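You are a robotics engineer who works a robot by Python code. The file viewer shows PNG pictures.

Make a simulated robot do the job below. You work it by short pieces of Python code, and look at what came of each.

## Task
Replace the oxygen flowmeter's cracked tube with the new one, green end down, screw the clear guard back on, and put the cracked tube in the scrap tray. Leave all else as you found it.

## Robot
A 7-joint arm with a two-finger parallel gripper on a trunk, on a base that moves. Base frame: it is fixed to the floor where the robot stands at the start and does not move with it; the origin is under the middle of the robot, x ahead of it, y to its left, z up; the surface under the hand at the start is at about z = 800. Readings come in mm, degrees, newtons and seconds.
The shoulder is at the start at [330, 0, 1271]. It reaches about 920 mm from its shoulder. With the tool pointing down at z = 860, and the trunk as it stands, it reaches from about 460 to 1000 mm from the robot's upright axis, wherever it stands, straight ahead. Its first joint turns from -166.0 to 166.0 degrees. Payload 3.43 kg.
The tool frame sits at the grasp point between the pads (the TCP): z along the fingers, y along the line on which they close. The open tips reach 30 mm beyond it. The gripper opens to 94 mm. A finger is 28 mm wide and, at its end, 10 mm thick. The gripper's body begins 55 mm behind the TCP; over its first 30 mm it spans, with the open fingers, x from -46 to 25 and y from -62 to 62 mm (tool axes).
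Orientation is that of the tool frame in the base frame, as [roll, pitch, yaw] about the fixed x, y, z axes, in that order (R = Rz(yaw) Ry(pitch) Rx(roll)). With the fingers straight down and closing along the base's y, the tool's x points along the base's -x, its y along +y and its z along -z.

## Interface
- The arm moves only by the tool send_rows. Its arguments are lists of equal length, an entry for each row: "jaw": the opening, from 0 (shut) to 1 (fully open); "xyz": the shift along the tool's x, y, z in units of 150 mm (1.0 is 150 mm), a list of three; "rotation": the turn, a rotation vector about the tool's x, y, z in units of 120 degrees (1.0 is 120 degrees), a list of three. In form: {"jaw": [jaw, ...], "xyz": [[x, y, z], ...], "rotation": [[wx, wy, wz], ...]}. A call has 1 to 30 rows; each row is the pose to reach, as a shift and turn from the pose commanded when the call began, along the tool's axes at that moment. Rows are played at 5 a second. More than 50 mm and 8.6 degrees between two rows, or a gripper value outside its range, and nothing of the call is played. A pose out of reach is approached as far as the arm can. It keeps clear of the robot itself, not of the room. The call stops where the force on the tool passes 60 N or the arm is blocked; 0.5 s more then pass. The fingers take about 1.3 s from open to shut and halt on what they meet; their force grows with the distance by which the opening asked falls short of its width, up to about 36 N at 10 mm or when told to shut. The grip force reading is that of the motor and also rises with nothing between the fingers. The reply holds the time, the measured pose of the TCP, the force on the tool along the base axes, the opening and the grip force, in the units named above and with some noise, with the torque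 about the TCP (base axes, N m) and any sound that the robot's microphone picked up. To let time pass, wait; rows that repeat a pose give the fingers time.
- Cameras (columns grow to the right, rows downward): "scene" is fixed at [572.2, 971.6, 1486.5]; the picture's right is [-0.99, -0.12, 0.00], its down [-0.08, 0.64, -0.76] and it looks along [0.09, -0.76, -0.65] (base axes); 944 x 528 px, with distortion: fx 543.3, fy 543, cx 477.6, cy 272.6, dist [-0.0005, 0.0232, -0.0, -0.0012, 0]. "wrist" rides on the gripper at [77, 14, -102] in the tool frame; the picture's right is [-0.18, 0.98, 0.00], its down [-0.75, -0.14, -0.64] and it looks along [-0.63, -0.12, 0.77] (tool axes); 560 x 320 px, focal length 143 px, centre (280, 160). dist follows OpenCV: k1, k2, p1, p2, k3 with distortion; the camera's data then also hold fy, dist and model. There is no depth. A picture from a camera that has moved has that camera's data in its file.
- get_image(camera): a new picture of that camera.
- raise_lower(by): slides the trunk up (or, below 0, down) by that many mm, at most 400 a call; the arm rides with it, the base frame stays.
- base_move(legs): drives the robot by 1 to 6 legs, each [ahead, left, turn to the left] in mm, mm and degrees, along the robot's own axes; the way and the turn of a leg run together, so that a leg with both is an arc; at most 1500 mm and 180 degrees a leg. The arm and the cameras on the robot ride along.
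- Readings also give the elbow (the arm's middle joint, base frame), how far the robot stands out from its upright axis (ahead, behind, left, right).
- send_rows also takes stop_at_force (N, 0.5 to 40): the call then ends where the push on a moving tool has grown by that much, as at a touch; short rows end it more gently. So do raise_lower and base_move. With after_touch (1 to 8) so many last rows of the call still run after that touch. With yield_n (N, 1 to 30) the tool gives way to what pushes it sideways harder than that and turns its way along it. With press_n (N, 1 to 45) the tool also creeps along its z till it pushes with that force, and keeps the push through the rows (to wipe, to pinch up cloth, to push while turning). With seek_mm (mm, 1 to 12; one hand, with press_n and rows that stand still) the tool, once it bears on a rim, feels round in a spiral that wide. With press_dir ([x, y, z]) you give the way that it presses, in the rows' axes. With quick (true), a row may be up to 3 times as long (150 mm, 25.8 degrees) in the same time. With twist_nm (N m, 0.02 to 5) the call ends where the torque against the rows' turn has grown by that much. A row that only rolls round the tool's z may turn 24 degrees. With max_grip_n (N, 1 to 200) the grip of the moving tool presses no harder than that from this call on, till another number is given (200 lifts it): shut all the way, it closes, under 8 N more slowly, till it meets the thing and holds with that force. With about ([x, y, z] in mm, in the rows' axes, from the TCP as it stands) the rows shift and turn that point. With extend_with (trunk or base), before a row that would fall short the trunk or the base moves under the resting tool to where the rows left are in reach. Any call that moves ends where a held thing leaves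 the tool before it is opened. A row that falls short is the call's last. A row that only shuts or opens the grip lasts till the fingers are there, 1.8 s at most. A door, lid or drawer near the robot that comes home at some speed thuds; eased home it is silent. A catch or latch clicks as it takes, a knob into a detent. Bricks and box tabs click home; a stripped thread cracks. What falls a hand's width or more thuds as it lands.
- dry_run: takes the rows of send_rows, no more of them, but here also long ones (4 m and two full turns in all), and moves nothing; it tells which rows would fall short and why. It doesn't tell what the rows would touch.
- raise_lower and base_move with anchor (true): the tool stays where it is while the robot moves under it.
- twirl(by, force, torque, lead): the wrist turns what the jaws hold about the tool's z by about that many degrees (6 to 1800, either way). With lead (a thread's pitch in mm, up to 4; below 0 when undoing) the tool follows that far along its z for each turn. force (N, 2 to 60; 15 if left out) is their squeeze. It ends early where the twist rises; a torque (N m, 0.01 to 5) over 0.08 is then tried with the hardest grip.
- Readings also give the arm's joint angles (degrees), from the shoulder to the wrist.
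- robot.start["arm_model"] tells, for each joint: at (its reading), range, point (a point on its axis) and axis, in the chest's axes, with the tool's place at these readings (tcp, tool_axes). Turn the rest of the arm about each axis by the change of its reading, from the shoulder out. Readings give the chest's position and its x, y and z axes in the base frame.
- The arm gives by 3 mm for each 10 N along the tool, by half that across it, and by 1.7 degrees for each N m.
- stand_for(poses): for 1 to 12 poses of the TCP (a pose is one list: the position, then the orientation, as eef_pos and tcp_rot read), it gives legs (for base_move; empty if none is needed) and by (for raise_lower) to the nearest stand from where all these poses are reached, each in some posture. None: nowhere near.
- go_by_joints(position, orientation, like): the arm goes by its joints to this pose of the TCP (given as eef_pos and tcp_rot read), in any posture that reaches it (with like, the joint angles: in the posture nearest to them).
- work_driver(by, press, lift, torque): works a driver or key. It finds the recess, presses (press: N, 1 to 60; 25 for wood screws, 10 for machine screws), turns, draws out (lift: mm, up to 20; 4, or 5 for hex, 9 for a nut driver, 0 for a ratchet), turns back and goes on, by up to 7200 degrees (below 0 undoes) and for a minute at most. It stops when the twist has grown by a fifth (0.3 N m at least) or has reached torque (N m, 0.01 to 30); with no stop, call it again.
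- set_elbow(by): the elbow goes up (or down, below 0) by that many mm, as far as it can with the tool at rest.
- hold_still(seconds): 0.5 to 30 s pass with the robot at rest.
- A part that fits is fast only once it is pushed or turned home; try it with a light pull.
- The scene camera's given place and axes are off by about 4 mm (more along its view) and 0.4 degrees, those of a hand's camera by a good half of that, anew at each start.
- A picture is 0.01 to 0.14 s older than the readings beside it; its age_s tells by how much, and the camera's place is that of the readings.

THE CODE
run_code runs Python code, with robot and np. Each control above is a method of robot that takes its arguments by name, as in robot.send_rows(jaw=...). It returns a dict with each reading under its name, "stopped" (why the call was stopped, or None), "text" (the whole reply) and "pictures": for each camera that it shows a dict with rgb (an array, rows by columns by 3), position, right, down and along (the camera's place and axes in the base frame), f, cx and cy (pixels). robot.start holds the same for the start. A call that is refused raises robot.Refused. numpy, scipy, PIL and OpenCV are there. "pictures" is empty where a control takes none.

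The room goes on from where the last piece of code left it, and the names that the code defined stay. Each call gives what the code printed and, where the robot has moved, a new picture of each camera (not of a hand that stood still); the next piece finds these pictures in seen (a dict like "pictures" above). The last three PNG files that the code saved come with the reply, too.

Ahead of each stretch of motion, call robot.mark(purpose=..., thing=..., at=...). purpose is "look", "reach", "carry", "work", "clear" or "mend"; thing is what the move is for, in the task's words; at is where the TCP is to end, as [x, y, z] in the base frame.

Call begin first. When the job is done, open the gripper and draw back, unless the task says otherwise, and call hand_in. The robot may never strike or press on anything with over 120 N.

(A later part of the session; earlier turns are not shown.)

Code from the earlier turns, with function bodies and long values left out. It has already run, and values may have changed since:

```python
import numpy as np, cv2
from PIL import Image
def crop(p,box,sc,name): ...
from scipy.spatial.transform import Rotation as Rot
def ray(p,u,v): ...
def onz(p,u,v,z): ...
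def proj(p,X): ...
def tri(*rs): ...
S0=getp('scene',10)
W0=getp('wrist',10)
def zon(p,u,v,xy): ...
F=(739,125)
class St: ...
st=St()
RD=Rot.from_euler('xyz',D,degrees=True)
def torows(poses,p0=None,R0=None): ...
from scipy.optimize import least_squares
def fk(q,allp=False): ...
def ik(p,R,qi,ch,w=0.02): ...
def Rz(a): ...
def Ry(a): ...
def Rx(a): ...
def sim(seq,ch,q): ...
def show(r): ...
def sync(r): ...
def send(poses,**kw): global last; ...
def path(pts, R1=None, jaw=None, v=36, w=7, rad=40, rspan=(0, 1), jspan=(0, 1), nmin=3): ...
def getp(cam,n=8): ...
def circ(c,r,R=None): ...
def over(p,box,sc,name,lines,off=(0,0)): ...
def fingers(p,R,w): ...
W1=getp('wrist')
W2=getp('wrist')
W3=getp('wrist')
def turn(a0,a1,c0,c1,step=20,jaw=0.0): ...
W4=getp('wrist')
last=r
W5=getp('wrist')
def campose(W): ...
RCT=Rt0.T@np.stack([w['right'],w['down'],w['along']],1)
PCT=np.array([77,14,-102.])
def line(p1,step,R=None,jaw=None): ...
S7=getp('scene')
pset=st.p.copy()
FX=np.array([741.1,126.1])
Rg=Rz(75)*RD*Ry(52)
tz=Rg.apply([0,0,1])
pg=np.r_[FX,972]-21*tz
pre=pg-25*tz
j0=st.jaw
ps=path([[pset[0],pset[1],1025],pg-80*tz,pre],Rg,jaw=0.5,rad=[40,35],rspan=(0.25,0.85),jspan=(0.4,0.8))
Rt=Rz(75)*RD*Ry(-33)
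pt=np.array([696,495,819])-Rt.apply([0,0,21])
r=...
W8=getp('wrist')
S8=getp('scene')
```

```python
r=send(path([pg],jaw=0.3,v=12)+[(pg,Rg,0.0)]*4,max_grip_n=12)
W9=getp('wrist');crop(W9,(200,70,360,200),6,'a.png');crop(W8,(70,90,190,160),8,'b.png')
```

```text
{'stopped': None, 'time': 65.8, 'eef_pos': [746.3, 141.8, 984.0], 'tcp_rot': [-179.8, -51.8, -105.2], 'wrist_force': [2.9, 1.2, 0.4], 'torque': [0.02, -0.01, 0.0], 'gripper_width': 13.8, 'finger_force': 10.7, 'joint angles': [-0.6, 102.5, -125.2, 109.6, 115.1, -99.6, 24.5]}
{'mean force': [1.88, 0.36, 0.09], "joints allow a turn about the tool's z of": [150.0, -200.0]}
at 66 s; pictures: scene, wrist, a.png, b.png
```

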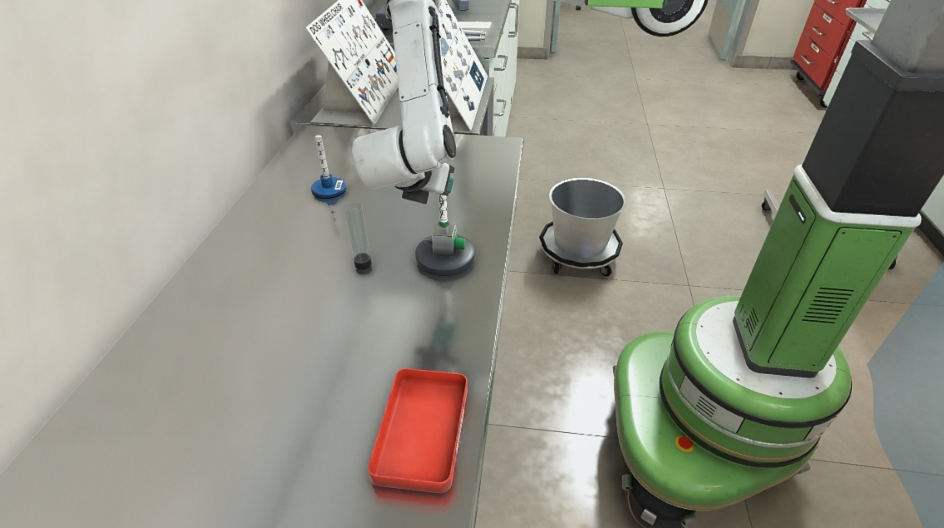

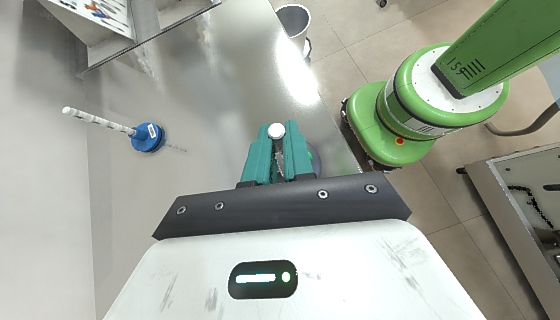

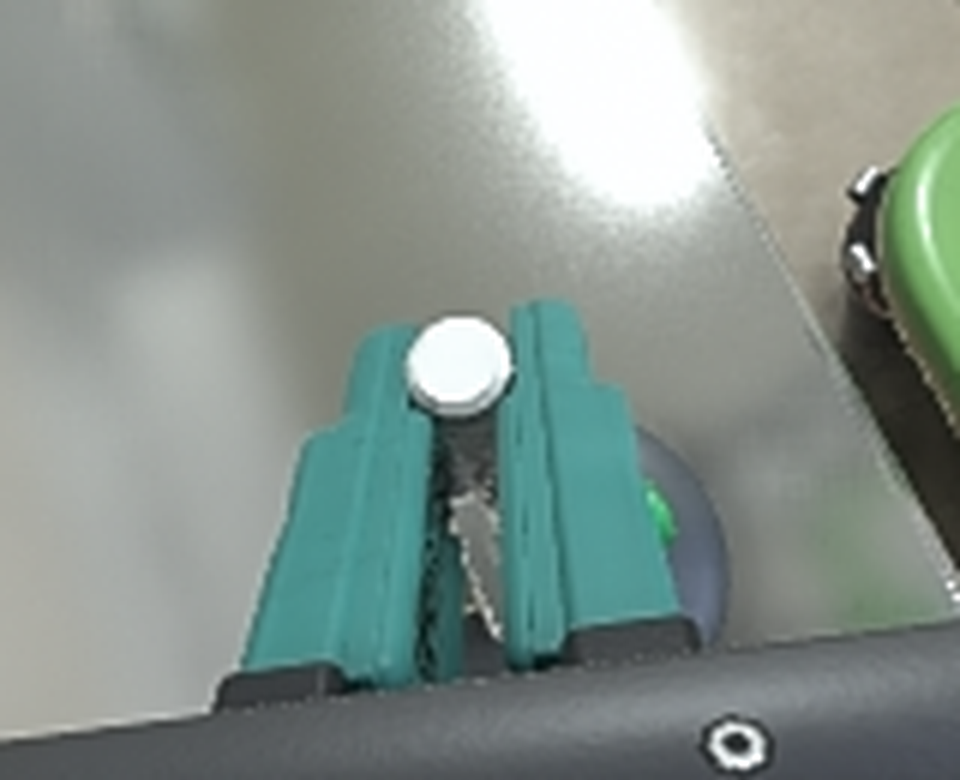

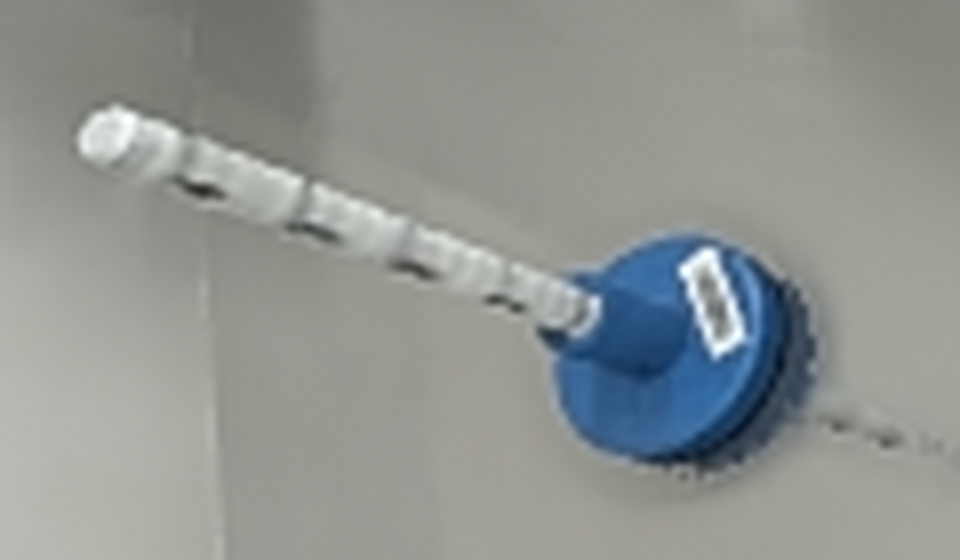

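```python
robot.mark(purpose='work',thing='cracked tube',at=(pg+[0,0,32]).tolist())
r=send([(pg+[0.3,0,z],Rg,0.0) for z in (2,4.5,7.5,11,15,19,23,27,32)],stop_at_force=14); print(r['text'])
W10=getp('wrist');S10=getp('scene');crop(W10,(200,70,360,200),6,'a.png');crop(S10,(405,165,485,285),8,'b.png')
```

```text
{'stopped': None, 'time': 68.0, 'eef_pos': [744.9, 141.2, 1016.2], 'tcp_rot': [-179.8, -51.9, -105.1], 'wrist_force': [0.1, -0.3, -0.9], 'torque': [0.01, 0.0, 0.01], 'gripper_width': 13.8, 'finger_force': 10.9, 'joint angles': [0.3, 106.2, -123.1, 111.4, 118.1, -100.8, 24.0]}
{"joints allow a turn about the tool's z of": [160.0, -200.0], 'heard': 'pop'}
time: 68.0
eef_pos: [744.9, 141.2, 1016.2]
tcp_rot: [-179.8, -51.9, -105.1]
wrist_force: [0.1, -0.3, -0.9]
torque: [0.01, 0.0, 0.01]
gripper_width: 13.8
finger_force: 10.9
joint angles: [0.3, 106.2, -123.1, 111.4, 118.1, -100.8, 24.0]
elbow: [757.8, 27.9, 1355.2]
joints allow a turn about the tool's z of: [160.0, -200.0]
trunk travel left (down, up): [-466.0, 144.0]
robot x, y, heading: [64.6, 2.3, -0.3]
stands out: [772.0, 450.0, 351.0, 290.0]
chest position: [394.6, -0.5, 1271.5]
chest axes: [[1.0, 0.0, -0.0002], [0.0, 1.0, -0.0001], [0.0002, 0.0001, 1.0]]
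heard: pop
at 68 s; pictures: scene, wrist, a.png, b.png
```

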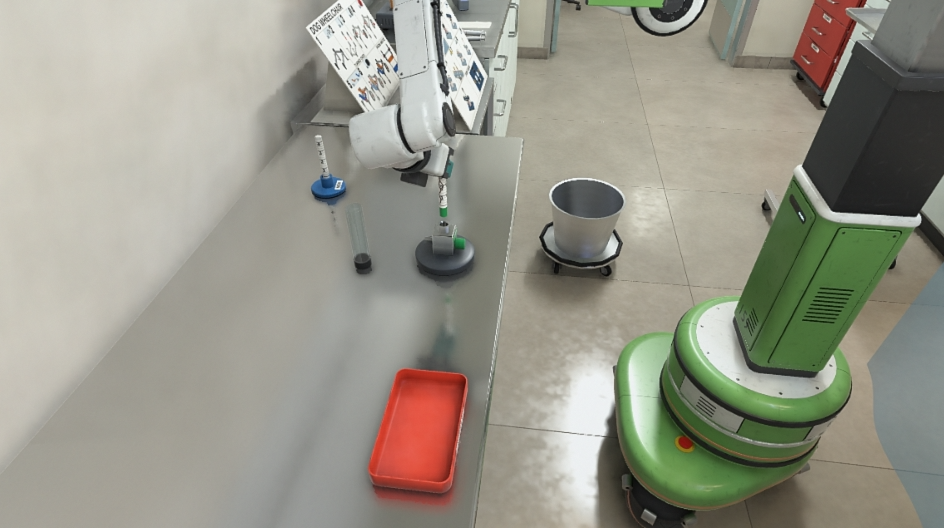

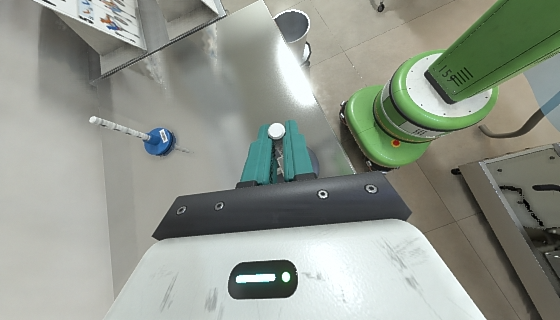

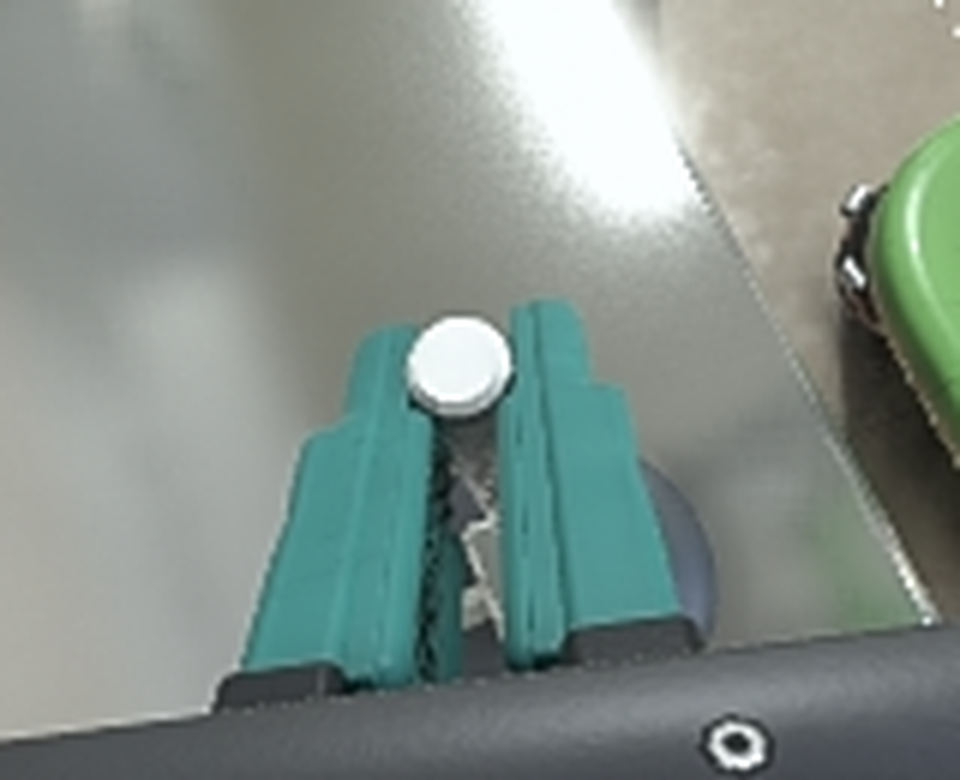

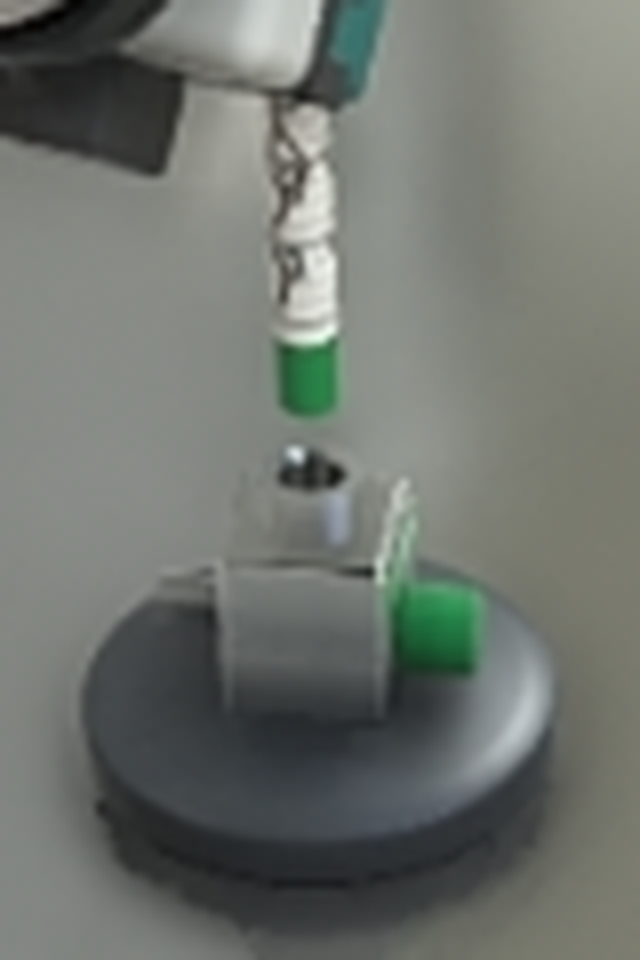

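```python
for n,(u,v) in dict(bot=(309,398),greentop=(307,328),socket=(312,466)).items(): print(n,zon(S10,405+u/8,165+v/8,F))
robot.mark(purpose='carry',thing='cracked tube',at=pt.tolist())
ps=path([[738,200,1030],[pt[0],pt[1]-15,940],pt+[0,0,22]],Rt,v=40,rad=[40,90],rspan=(0.05,0.85))
print(len(ps),robot.dry_run(**torows(ps))['text'])
tb=np.array([0,0,21])+102*np.array([-.788,0,.616])
print(np.array([p+R.apply(tb) for p,R,j in ps]))
r=send(ps)
W11=getp('wrist');S11=getp('scene');crop(W11,(160,40,400,220),4,'a.png');crop(S11,(350,330,490,510),5,'b.png')
```

```text
bot [738.51 124.9  902.47]
greentop [738.18 124.84 922.22]
socket [738.59 124.92 882.78]
17 every row is in reach
[[739.77 138.31 904.74]
 [738.76 163.44 908.33]
 [738.56 202.14 909.33]
 [738.05 240.48 906.22]
 [737.39 277.79 901.16]
 [736.61 314.58 897.15]
 [735.69 350.82 894.59]
 [734.58 386.36 893.4 ]
 [733.24 421.04 893.5 ]
 [731.64 454.72 894.77]
 [729.75 487.24 896.91]
 [727.69 517.96 898.42]
 [725.55 546.21 898.2 ]
 [723.66 570.38 894.54]
 [722.3  586.29 869.4 ]
 [722.3  590.87 844.52]
 [722.3  593.17 832.08]]
{'stopped': None, 'time': 71.9, 'eef_pos': [692.9, 483.3, 858.3], 'tcp_rot': [-179.8, 33.0, -104.8], 'wrist_force': [-0.4, 0.1, 0.5], 'torque': [0.01, -0.01, 0.02], 'gripper_width': 13.8, 'finger_force': 10.5, 'joint angles': [-5.2, 73.3, -120.5, 104.2, 32.4, -46.2, 62.5]}
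{"joints allow a turn about the tool's z of": [170.0, -280.0]}
at 72 s; pictures: scene, wrist, a.png, b.png
```

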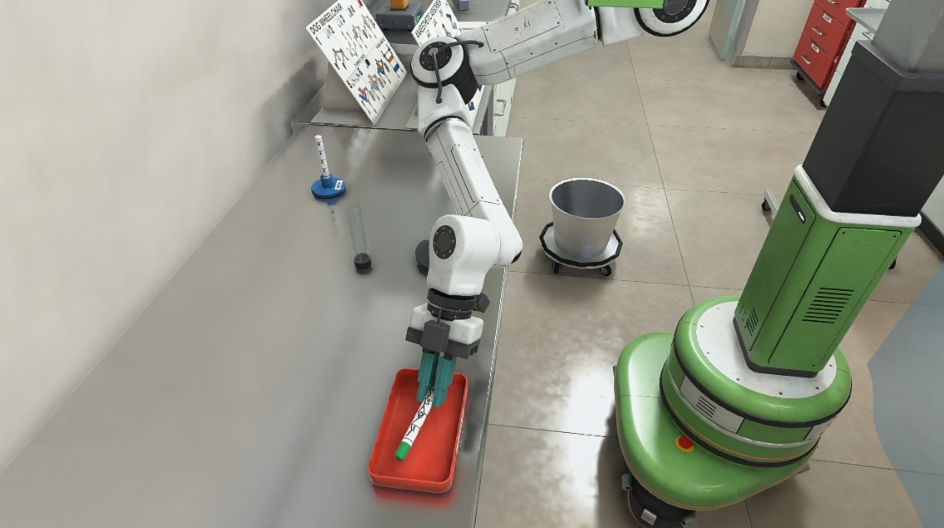

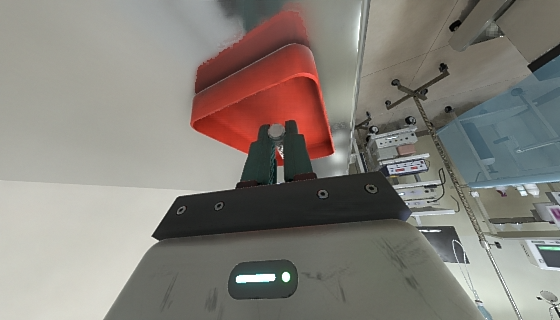

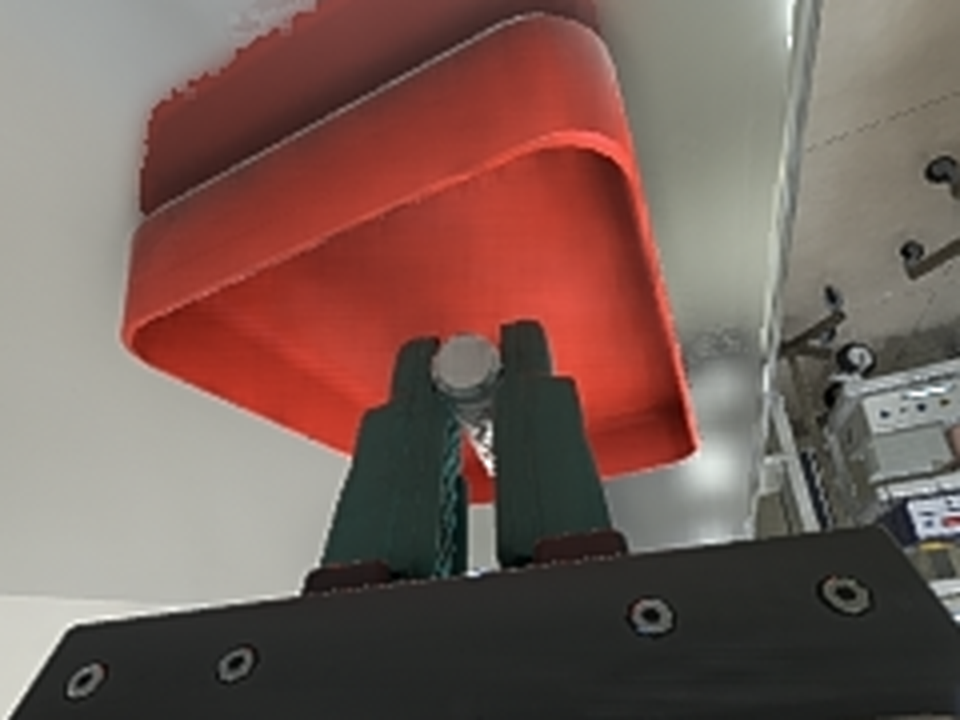

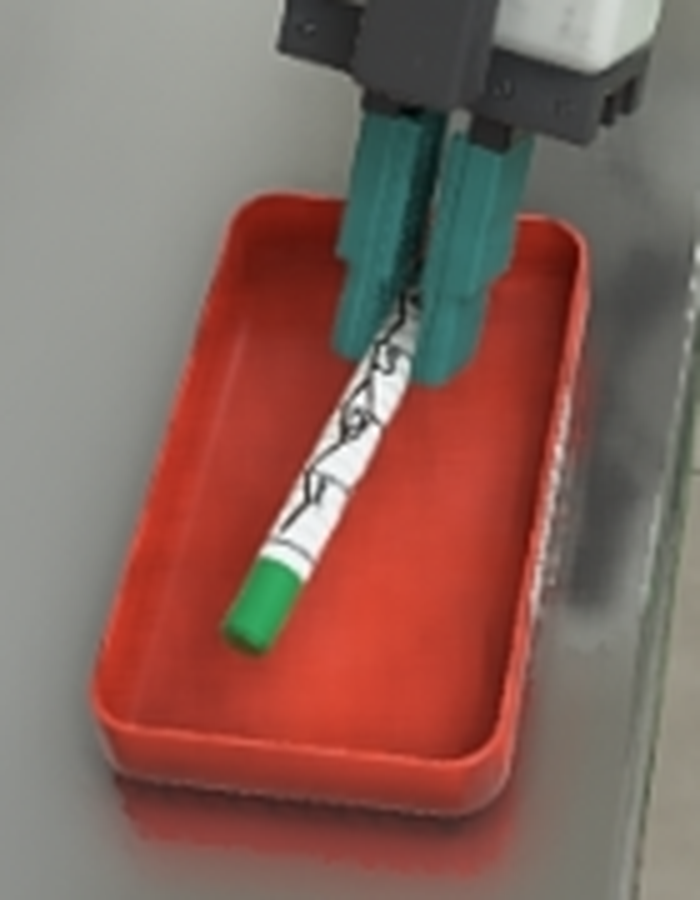

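```python
r=send([(pt+[0,0,z],Rt,0.0) for z in (17,12,8,5,3,1.5,0,-1.5,-3)],stop_at_force=2.0); print(r['text'])
S12=getp('scene');crop(S12,(350,330,490,510),5,'b.png')
crop(W8,(70,90,190,160),8,'a.png');crop(W9,(55,95,175,165),8,'c.png')
```

```text
{'stopped': "stopped in row 9: the force on the tool changed by as much as was asked; the commanded pose now lies on the row's line, as far along as the tool got", 'time': 74.1, 'eef_pos': [693.5, 484.2, 835.3], 'tcp_rot': [-180.0, 33.1, -104.9], 'wrist_force': [0.0, -0.7, 1.4], 'torque': [0.07, -0.01, -0.02], 'gripper_width': 13.8, 'finger_force': 10.8, 'joint angles': [-5.7, 71.2, -121.8, 101.4, 30.2, -44.5, 63.0]}
{"joints allow a turn about the tool's z of": [170.0, -280.0], 'stopped in row 9': "the force on the tool changed by as much as was asked; the commanded pose now lies on the row's line, as far along as the tool got"}
time: 74.1
eef_pos: [693.5, 484.2, 835.3]
tcp_rot: [-180.0, 33.1, -104.9]
wrist_force: [0.0, -0.7, 1.4]
torque: [0.07, -0.01, -0.02]
gripper_width: 13.8
finger_force: 10.8
joint angles: [-5.7, 71.2, -121.8, 101.4, 30.2, -44.5, 63.0]
elbow: [732.3, 63.6, 1129.8]
joints allow a turn about the tool's z of: [170.0, -280.0]
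trunk travel left (down, up): [-466.0, 144.0]
robot x, y, heading: [64.6, 2.3, -0.3]
stands out: [746.0, 450.0, 515.0, 290.0]
chest position: [395.7, 0.3, 1270.2]
chest axes: [[1.0, 0.0, -0.0002], [0.0, 1.0, -0.0001], [0.0002, 0.0001, 1.0]]
stopped in row 9: the force on the tool changed by as much as was asked; the commanded pose now lies on the row's line, as far along as the tool got
at 74 s; pictures: scene, wrist, b.png, a.png, c.png
```

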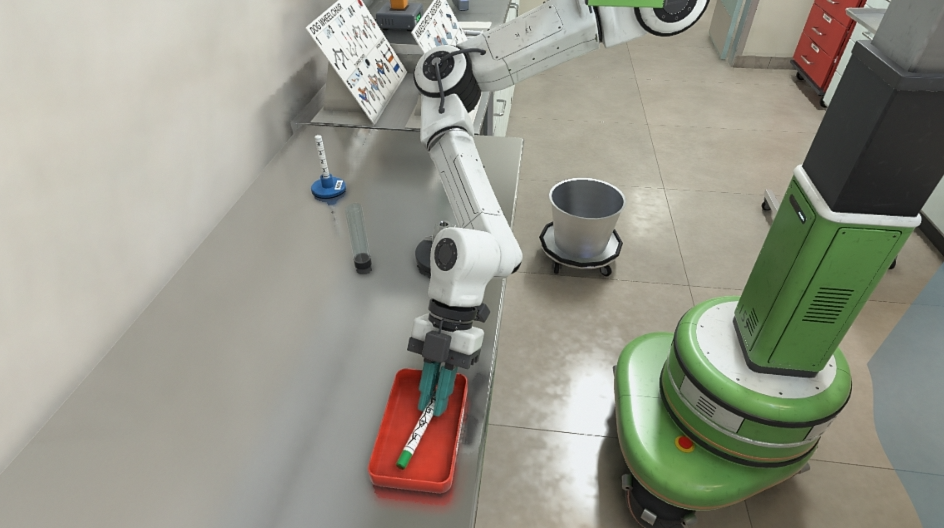

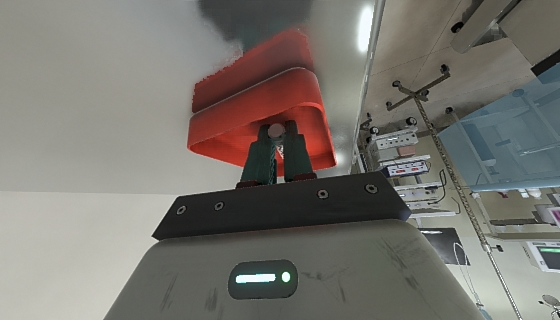

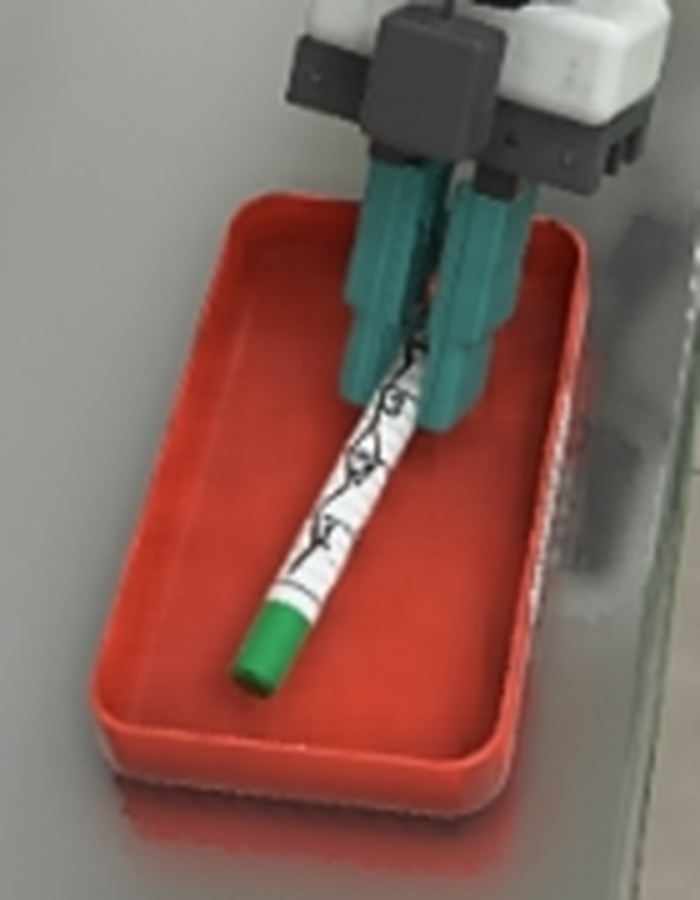

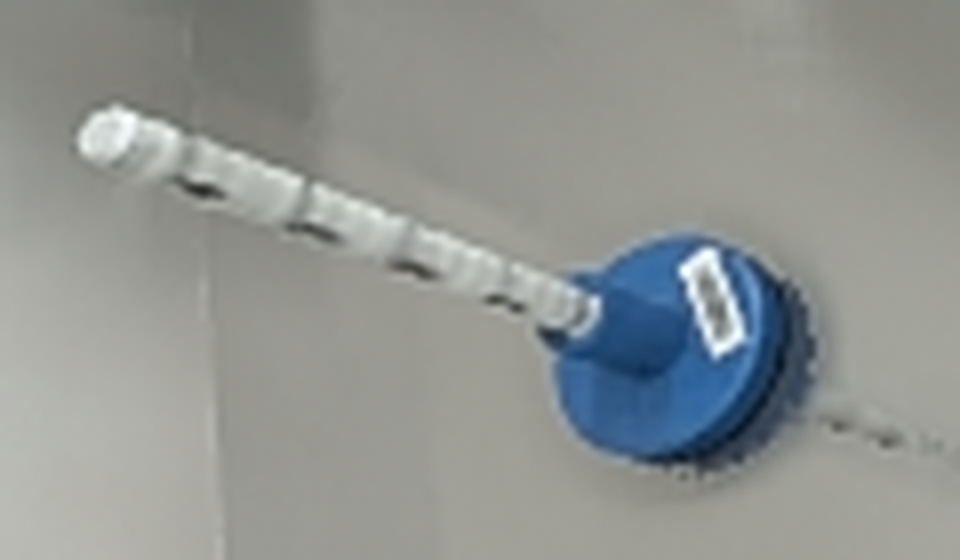

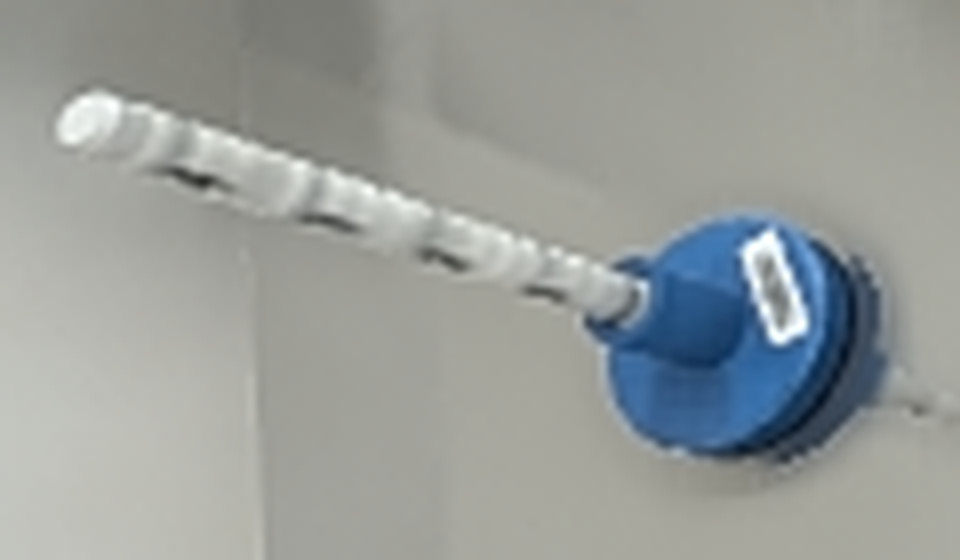

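```python
NT,e=tri(ray(S0,290+253/9,120+152/9),ray(W8,70+105/8,90+135/8),ray(W9,55+87/8,95+120/8)); print(NT,e)
print(tri(ray(S0,290+326/9,120+508/9),ray(W8,70+575/8,90+310/8),ray(W9,55+622/8,95+302/8)))
robot.mark(purpose='clear',thing='cracked tube',at=[693,475,900])
r=send([(st.p,st.R,0.32)])
if r['gripper_width']>24:
    N0=np.array([NT[0]+1.5,NT[1],985])
    robot.mark(purpose='reach',thing='new tube',at=[N0[0],N0[1],925])
    ps=path([[693,470,1010],[N0[0]-20,N0[1]+25,1075],N0],RD,jaw=0.45,v=45,rad=[80,70],rspan=(0.06,0.8),jspan=(0.2,0.6))
    d=robot.dry_run(**torows(ps))['text']; print(len(ps),d)
    if d.startswith('every') and abs(NT[2]-935)<12: r=send(ps)
W13=getp('wrist');S13=getp('scene');crop(W13,(225,45,345,175),8,'a.png');crop(S13,(280,90,370,215),8,'b.png')
print(st.p,campose(W13)[0])
```

```text
[1050.66  -83.22  944.18] [np.float64(1.561405518040414), np.float64(0.5934219945445833), np.float64(1.073678364602896)]
(array([1052.08,  -84.72,  844.66]), [np.float64(1.9945031409254694), np.float64(1.2745052924738336), np.float64(1.622966608535839)])
{'stopped': None, 'time': 74.8, 'eef_pos': [693.9, 484.1, 835.3], 'tcp_rot': [-180.0, 33.1, -104.9], 'wrist_force': [0.8, -0.6, 0.2], 'torque': [0.03, 0.01, -0.01], 'gripper_width': 30.6, 'finger_force': 0.0, 'joint angles': [-5.7, 71.2, -121.8, 101.4, 30.2, -44.5, 63.0]}
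{'mean force': [0.14, -0.44, 1.39], "joints allow a turn about the tool's z of": [170.0, -280.0]}
22 every row is in reach
{'stopped': None, 'time': 79.8, 'eef_pos': [1049.5, -83.0, 987.5], 'tcp_rot': [-179.8, 0.0, -180.0], 'wrist_force': [0.3, 0.0, 0.3], 'torque': [0.01, -0.02, -0.01], 'gripper_width': 43.5, 'finger_force': 0.1, 'joint angles': [33.0, 91.2, -105.8, 67.0, 97.2, -76.1, 33.0]}
{"joints allow a turn about the tool's z of": [140.0, -200.0]}
[1052.16  -83.22  985.  ] [1049.32  -83.79  987.29]
at 80 s; pictures: scene, wrist, a.png, b.png
```

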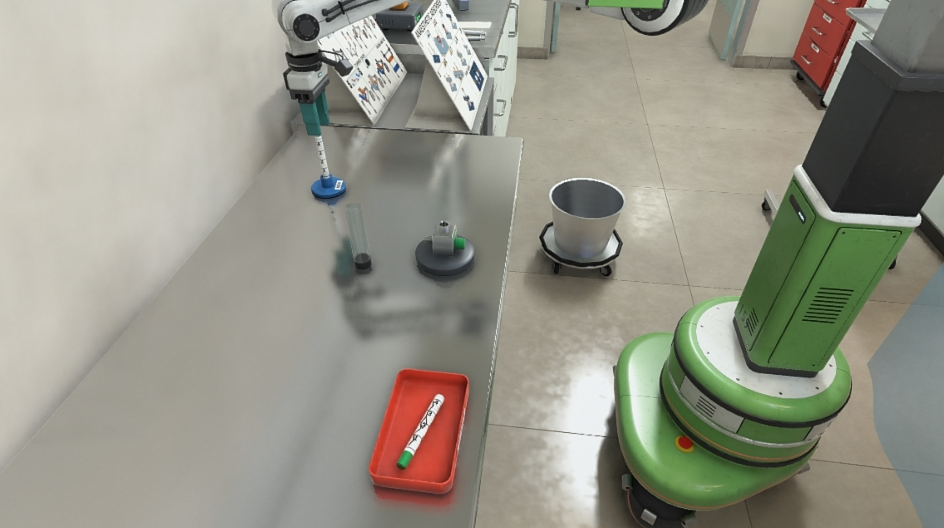

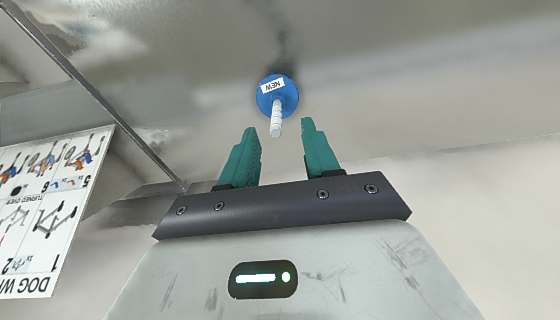

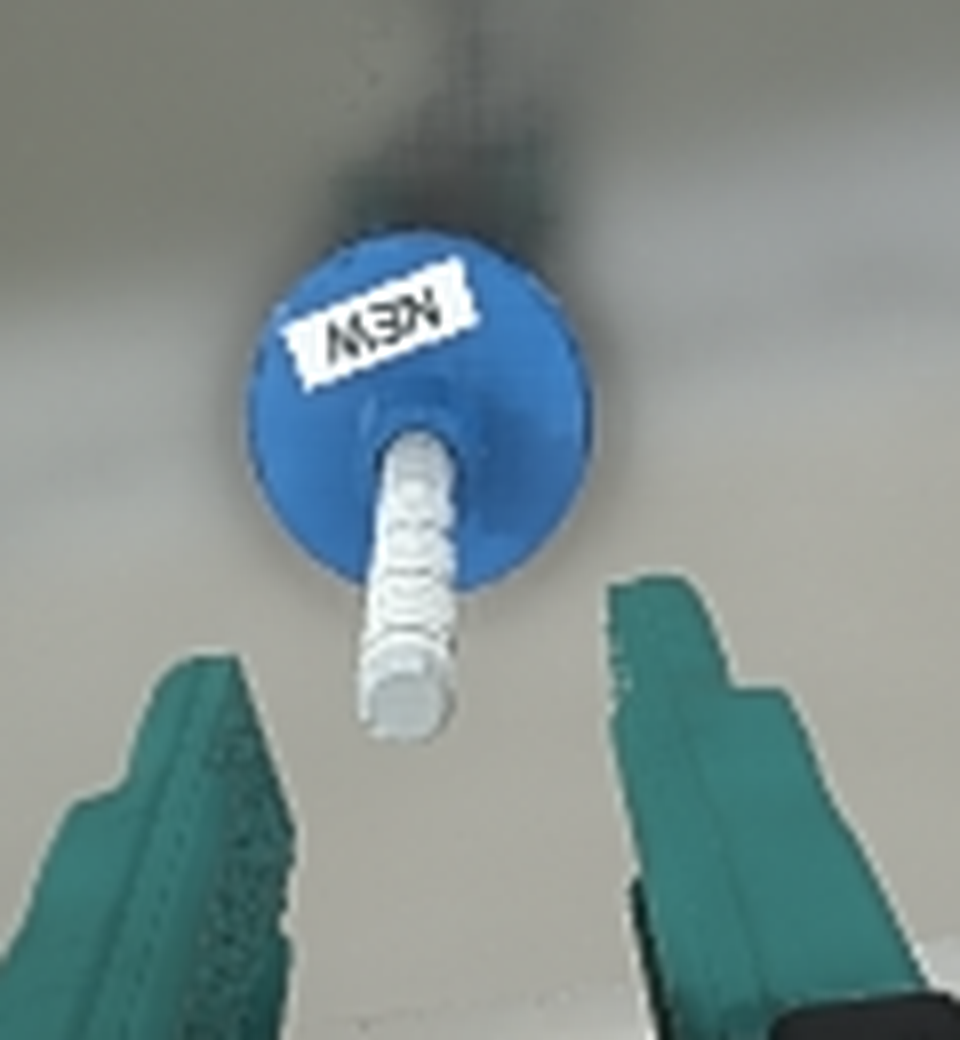

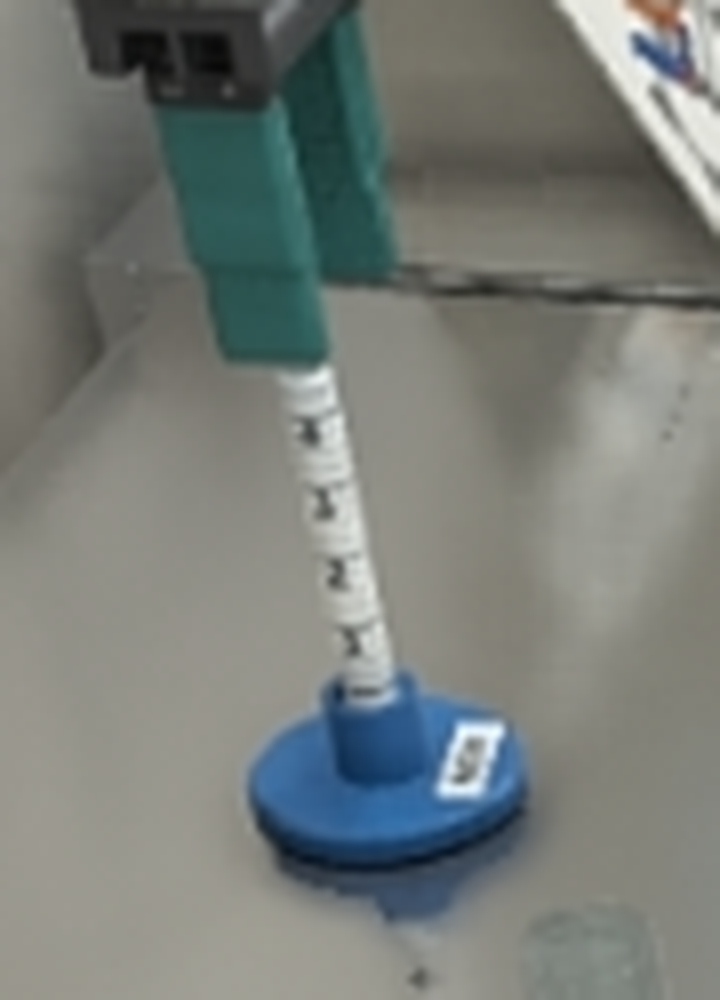

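```python
reads={0:[602.3,256.0,1178.7],1:[739.9,125.2,1050.8],2:[740.2,126.5,984.3],3:[741.0,126.3,983.9],4:[741.1,126,984],5:[741.7,127.7,999.1],8:[751.2,160.6,1000.3],9:[746.3,141.8,984.0],13:[1049.5,-83,987.5]}
Ws={0:W0,1:W1,2:W2,3:W3,4:W4,5:W5,8:W8,9:W9,13:W13}
TP={k:((campose(Ws[k])[0]+reads[k])/2,campose(Ws[k])[1]) for k in Ws}
def wcam(x,p,R):
    Rc=R.as_matrix()@Rot.from_rotvec(x[3:6],degrees=True).as_matrix()@RCT
    return dict(position=p+R.apply(PCT+x[:3]),right=Rc[:,0],down=Rc[:,1],along=Rc[:,2],f=142.9,cx=280,cy=160)
def scam(x):
    Rc=Rot.from_rotvec(x[9:12],degrees=True).as_matrix()@np.stack([S0['right'],S0['down'],S0['along']],1)
    c={k:S0[k] for k in('f','fy','cx','cy','dist')}; c.update(position=S0['position']+x[6:9],right=Rc[:,0],down=Rc[:,1],along=Rc[:,2]); return c
keys=list(Ws)
def res(x,verbose=False):
    Fx=x[12:14]; zt=x[14]; Nt=x[15:18]; Nc=x[18:21]; tipz=x[21]; tipx=x[22]; dp=dict(zip(keys,x[23:].reshape(-1,3)))
    P={k:(TP[k][0]+dp[k],TP[k][1]) for k in keys}; C={k:wcam(x,*P[k]) for k in keys}; Sc=scam(x); T=np.r_[Fx,zt]
    o=[(C[0],T,(240.6,158.5)),(C[1],T,(281,123.8)),(C[2],T,(279.4,159.3)),(C[3],T,(280.4,158.3)),(C[4],T,(280.2,158)),(C[5],T,(280.3,148)),(C[8],T,(278.2,119)),(C[9],T,(276.5,130.2)),(Sc,T,(441.6,173.3)),
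       (Sc,Nt,(318.1,136.9)),(C[8],Nt,(83.1,106.9)),(C[9],Nt,(65.9,110)),(C[13],Nt,(275.9,133)),
       (Sc,Nc,(326.2,176.4)),(C[8],Nc,(141.9,128.8)),(C[9],Nc,(132.8,132.8)),(C[13],Nc,(277,103.7))]
    for k,w,l,rr in((0,94.1,(230,131.3),(328.3,113.7)),(1,67.1,(243.5,129.1),(313.5,116)),(2,44.4,(254.3,127.3),(301.7,117.9)),(3,33.2,(260,126.2),(295.6,118.9)),(13,43.5,(254.7,127.1),(301,118.1))):
        o+=[(C[k],P[k][0]+P[k][1].apply([tipx,-w/2,tipz]),l),(C[k],P[k][0]+P[k][1].apply([tipx,w/2,tipz]),rr)]
    for k,w,uv in((1,67.1,(405+229/7,125+317/7)),(2,44.4,(405+279/8,145+444/8)),(13,43.5,(280+274/8,90+364/8))):
        o+=[(Sc,P[k][0]+P[k][1].apply([0,w/2+9,tipz]),uv)]
    e=np.concatenate([(proj(c,X)[0]-uv)/0.4 for c,X,uv in o])
    if verbose: print(e.reshape(-1,2).T*0.4)
    return np.r_[e,x[:3]/2.5,x[3:6]/0.3,x[6:9]/4.5,x[9:12]/0.4,x[23:]/0.5,(P[3][0][1]-Fx[1])/0.2,(P[9][1].inv().apply(np.r_[Fx,972]-P[9][0])[1])/0.2,(tipz-30)/2,(tipx-14)/0.7]
x0=np.r_[np.zeros(12),741.2,126.1,992,1052,-85,944,1052,-85,844,30,14,np.zeros(3*len(keys))]
sol=least_squares(res,x0); X=sol.x; res(X,True); sd=np.sqrt(np.diag(np.linalg.inv(sol.jac.T@sol.jac)))
print(X[:23]);print(sd[:23]); print('tcp13',TP[13][0]+X[-3:],TP[13][1].as_euler('xyz',degrees=True))
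Image.fromarray(np.concatenate([S0['rgb'][350:510,350:490],S13['rgb'][350:510,350:490]],1)).resize((1400,800),Image.LANCZOS).save('a.png')
```

```text
[[ 0.27  0.04  0.13 -0.22  0.22  0.11 -0.12 -0.13  0.05  0.13 -0.15 -0.07
  -0.16  0.13 -0.15  0.17  0.16  0.22  0.49 -0.15  0.08  0.34 -0.62  0.29
  -0.59  0.39 -0.41  0.14 -0.22 -0.24]
 [ 0.05 -0.11 -0.13  0.11  0.11  0.1   0.02  0.01  0.22  0.16 -0.01  0.24
  -0.09  0.08  0.13 -0.33  0.14 -0.11 -0.27 -0.27  0.17 -0.51  0.52 -0.43
   0.62 -0.39  0.41 -0.1  -0.26 -0.11]]
[  -5.41   -0.31    4.5    -0.      0.02    0.39    1.53   -1.54    1.53
    0.07    0.17    0.2   741.07  126.35  992.63 1057.88  -90.61  936.63
 1057.81  -90.8   837.02   27.62   14.05]
[0.63 0.3  0.83 0.11 0.18 0.13 2.36 3.53 3.55 0.21 0.19 0.15 0.28 0.26
 0.59 0.91 0.7  1.17 1.02 0.81 1.43 0.74 0.4 ]
tcp13 [1049.24  -83.49  987.27] [-179.86   -0.03  179.9 ]
at 80 s; pictures: a.png
```

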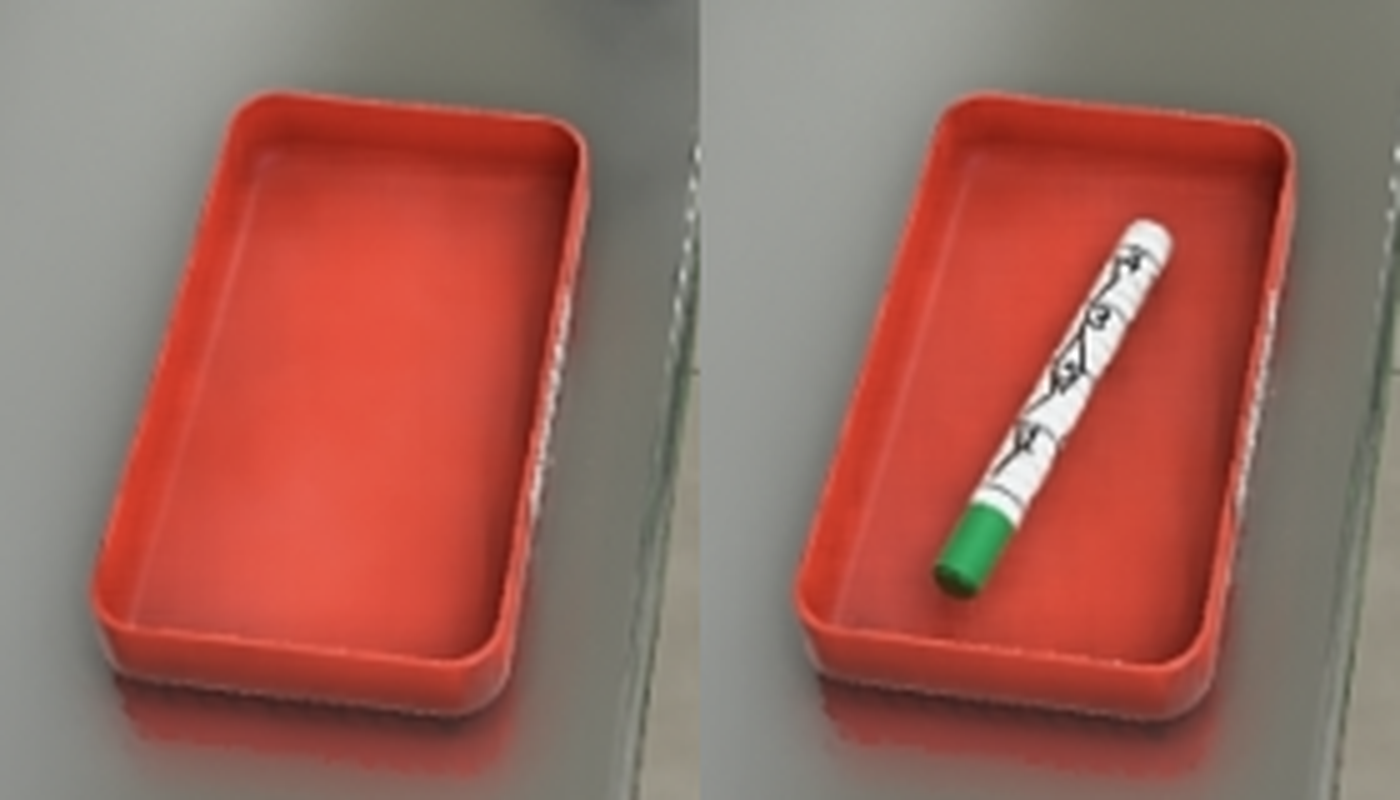

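```python
XC=X.copy(); SC=scam(XC)
st.p=TP[13][0]+X[-3:]; st.R=Rot.concatenate([TP[13][1],Rot.from_euler('xyz',last['tcp_rot'],degrees=True)]).mean()
NG=np.array([1057.9,-90.6,930.5])
robot.mark(purpose='reach',thing='new tube',at=NG.tolist())
r=send(path([[NG[0],NG[1],962],NG],RD,jaw=0.3,v=20,rad=12,jspan=(0.4,1)))
W14=getp('wrist');S14=getp('scene')
def pose(W,r):
    p,R=campose(W); return (p+r['eef_pos'])/2,Rot.concatenate([R,Rot.from_euler('xyz',r['tcp_rot'],degrees=True)]).mean()
def WC(W,r):
    c=wcam(XC,*pose(W,r)); c['rgb']=W['rgb']; return c
def SCC(S):
    c=dict(SC); c['rgb']=S['rgb']; return c
p,R=pose(W14,r); print(p)
over(WC(W14,r),(235,65,325,185),8,'a.png',[circ([1057.9,-90.6,936.6],7),[p+R.apply([0,0,-20]),p+R.apply([0,0,130])]]);crop(S14,(280,90,370,215),7,'b.png')
```

```text
{'stopped': None, 'time': 81.4, 'eef_pos': [1059.3, -91.4, 929.9], 'tcp_rot': [179.9, 0.1, 180.0], 'wrist_force': [0.4, -0.8, 0.2], 'torque': [-0.03, -0.02, -0.02], 'gripper_width': 28.5, 'finger_force': 0.1, 'joint angles': [30.0, 84.8, -106.2, 58.5, 94.0, -73.4, 28.7]}
{"joints allow a turn about the tool's z of": [140.0, -200.0]}
[1059.2   -91.17  931.26]
at 81 s; pictures: scene, wrist, a.png, b.png
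```

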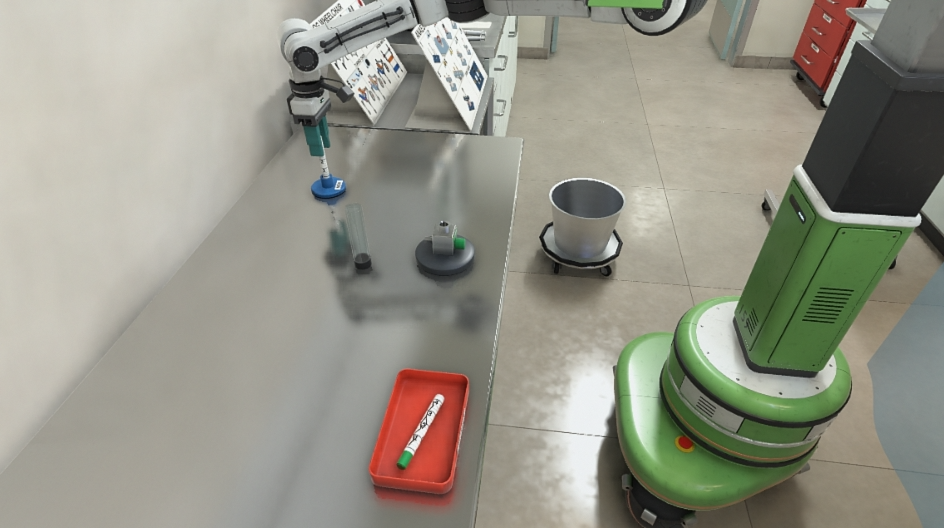

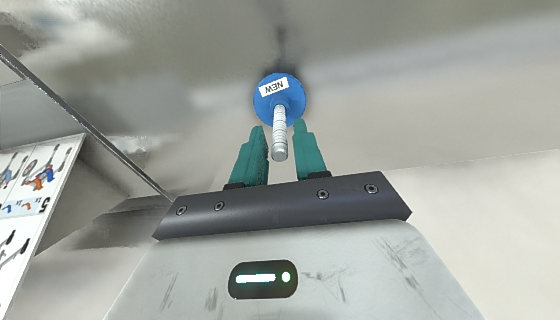

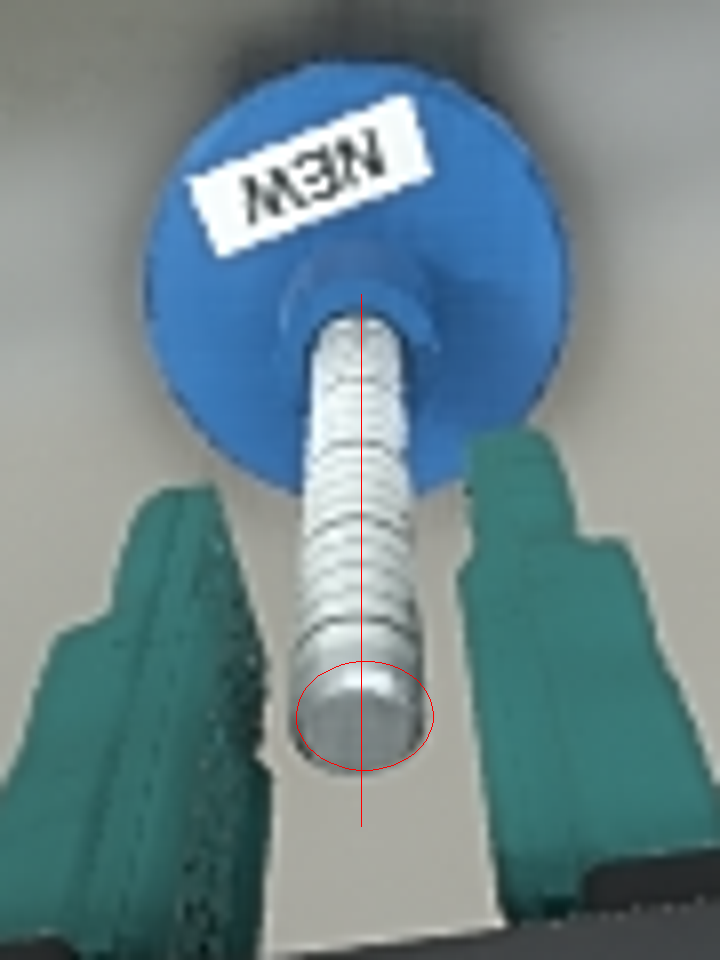

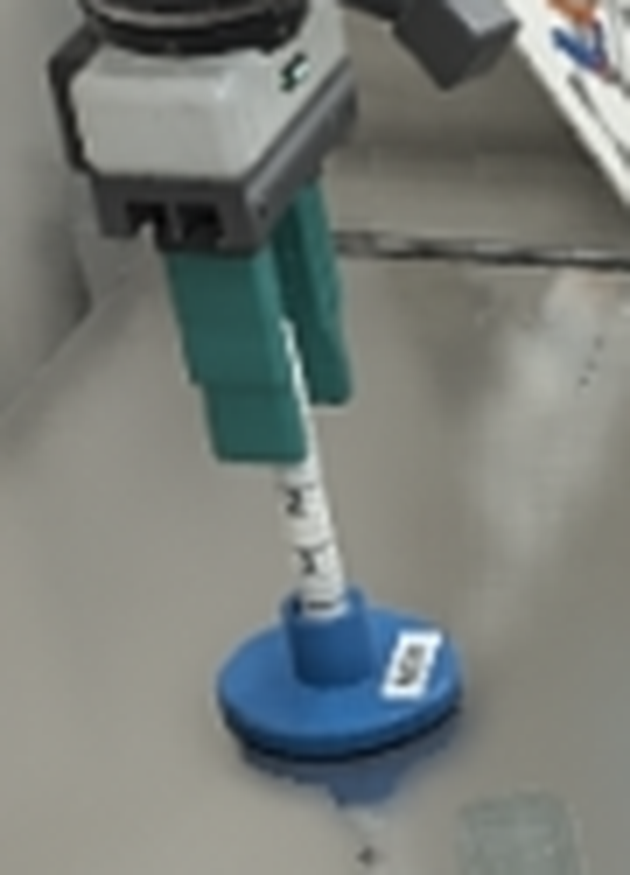

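```python
st.p=st.p+[0.8,-0.4,0.3]
g=st.p+[-0.4,-0.2,0]
r=send([(g,RD,0.0)]*5,max_grip_n=16)
if 12<r['gripper_width']<16 and r['finger_force']>8:
    robot.mark(purpose='carry',thing='new tube',at=[741.1,126.3,1010])
    r=send([(g+[0,0,z],RD,0.0) for z in (3,9,17,27,38,48,54)])
W15=getp('wrist');S15=getp('scene'); p,R=pose(W15,r); print(p)
over(WC(W15,r),(235,65,325,185),8,'a.png',[[p+R.apply([0,0,-20]),p+R.apply([0,0,130])]]);crop(S15,(280,90,370,215),7,'b.png')
```

```text
{'stopped': None, 'time': 83.3, 'eef_pos': [1058.1, -90.5, 930.9], 'tcp_rot': [179.9, 0.1, -179.9], 'wrist_force': [-0.1, 0.5, 0.5], 'torque': [0.02, 0.0, -0.02], 'gripper_width': 13.6, 'finger_force': 13.3, 'joint angles': [30.2, 84.9, -106.1, 58.9, 93.9, -73.5, 28.9]}
{'mean force': [0.14, 0.1, -0.13], "joints allow a turn about the tool's z of": [140.0, -200.0]}
{'stopped': None, 'time': 85.0, 'eef_pos': [1058.5, -89.4, 985.5], 'tcp_rot': [179.9, 0.1, 180.0], 'wrist_force': [0.9, 0.6, -0.6], 'torque': [-0.05, 0.04, 0.01], 'gripper_width': 13.6, 'finger_force': 13.3, 'joint angles': [32.0, 89.6, -104.2, 63.1, 96.1, -77.1, 30.5]}
{"joints allow a turn about the tool's z of": [140.0, -200.0]}
[1058.52  -90.21  985.43]
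at 85 s; pictures: scene, wrist, a.png, b.png
```

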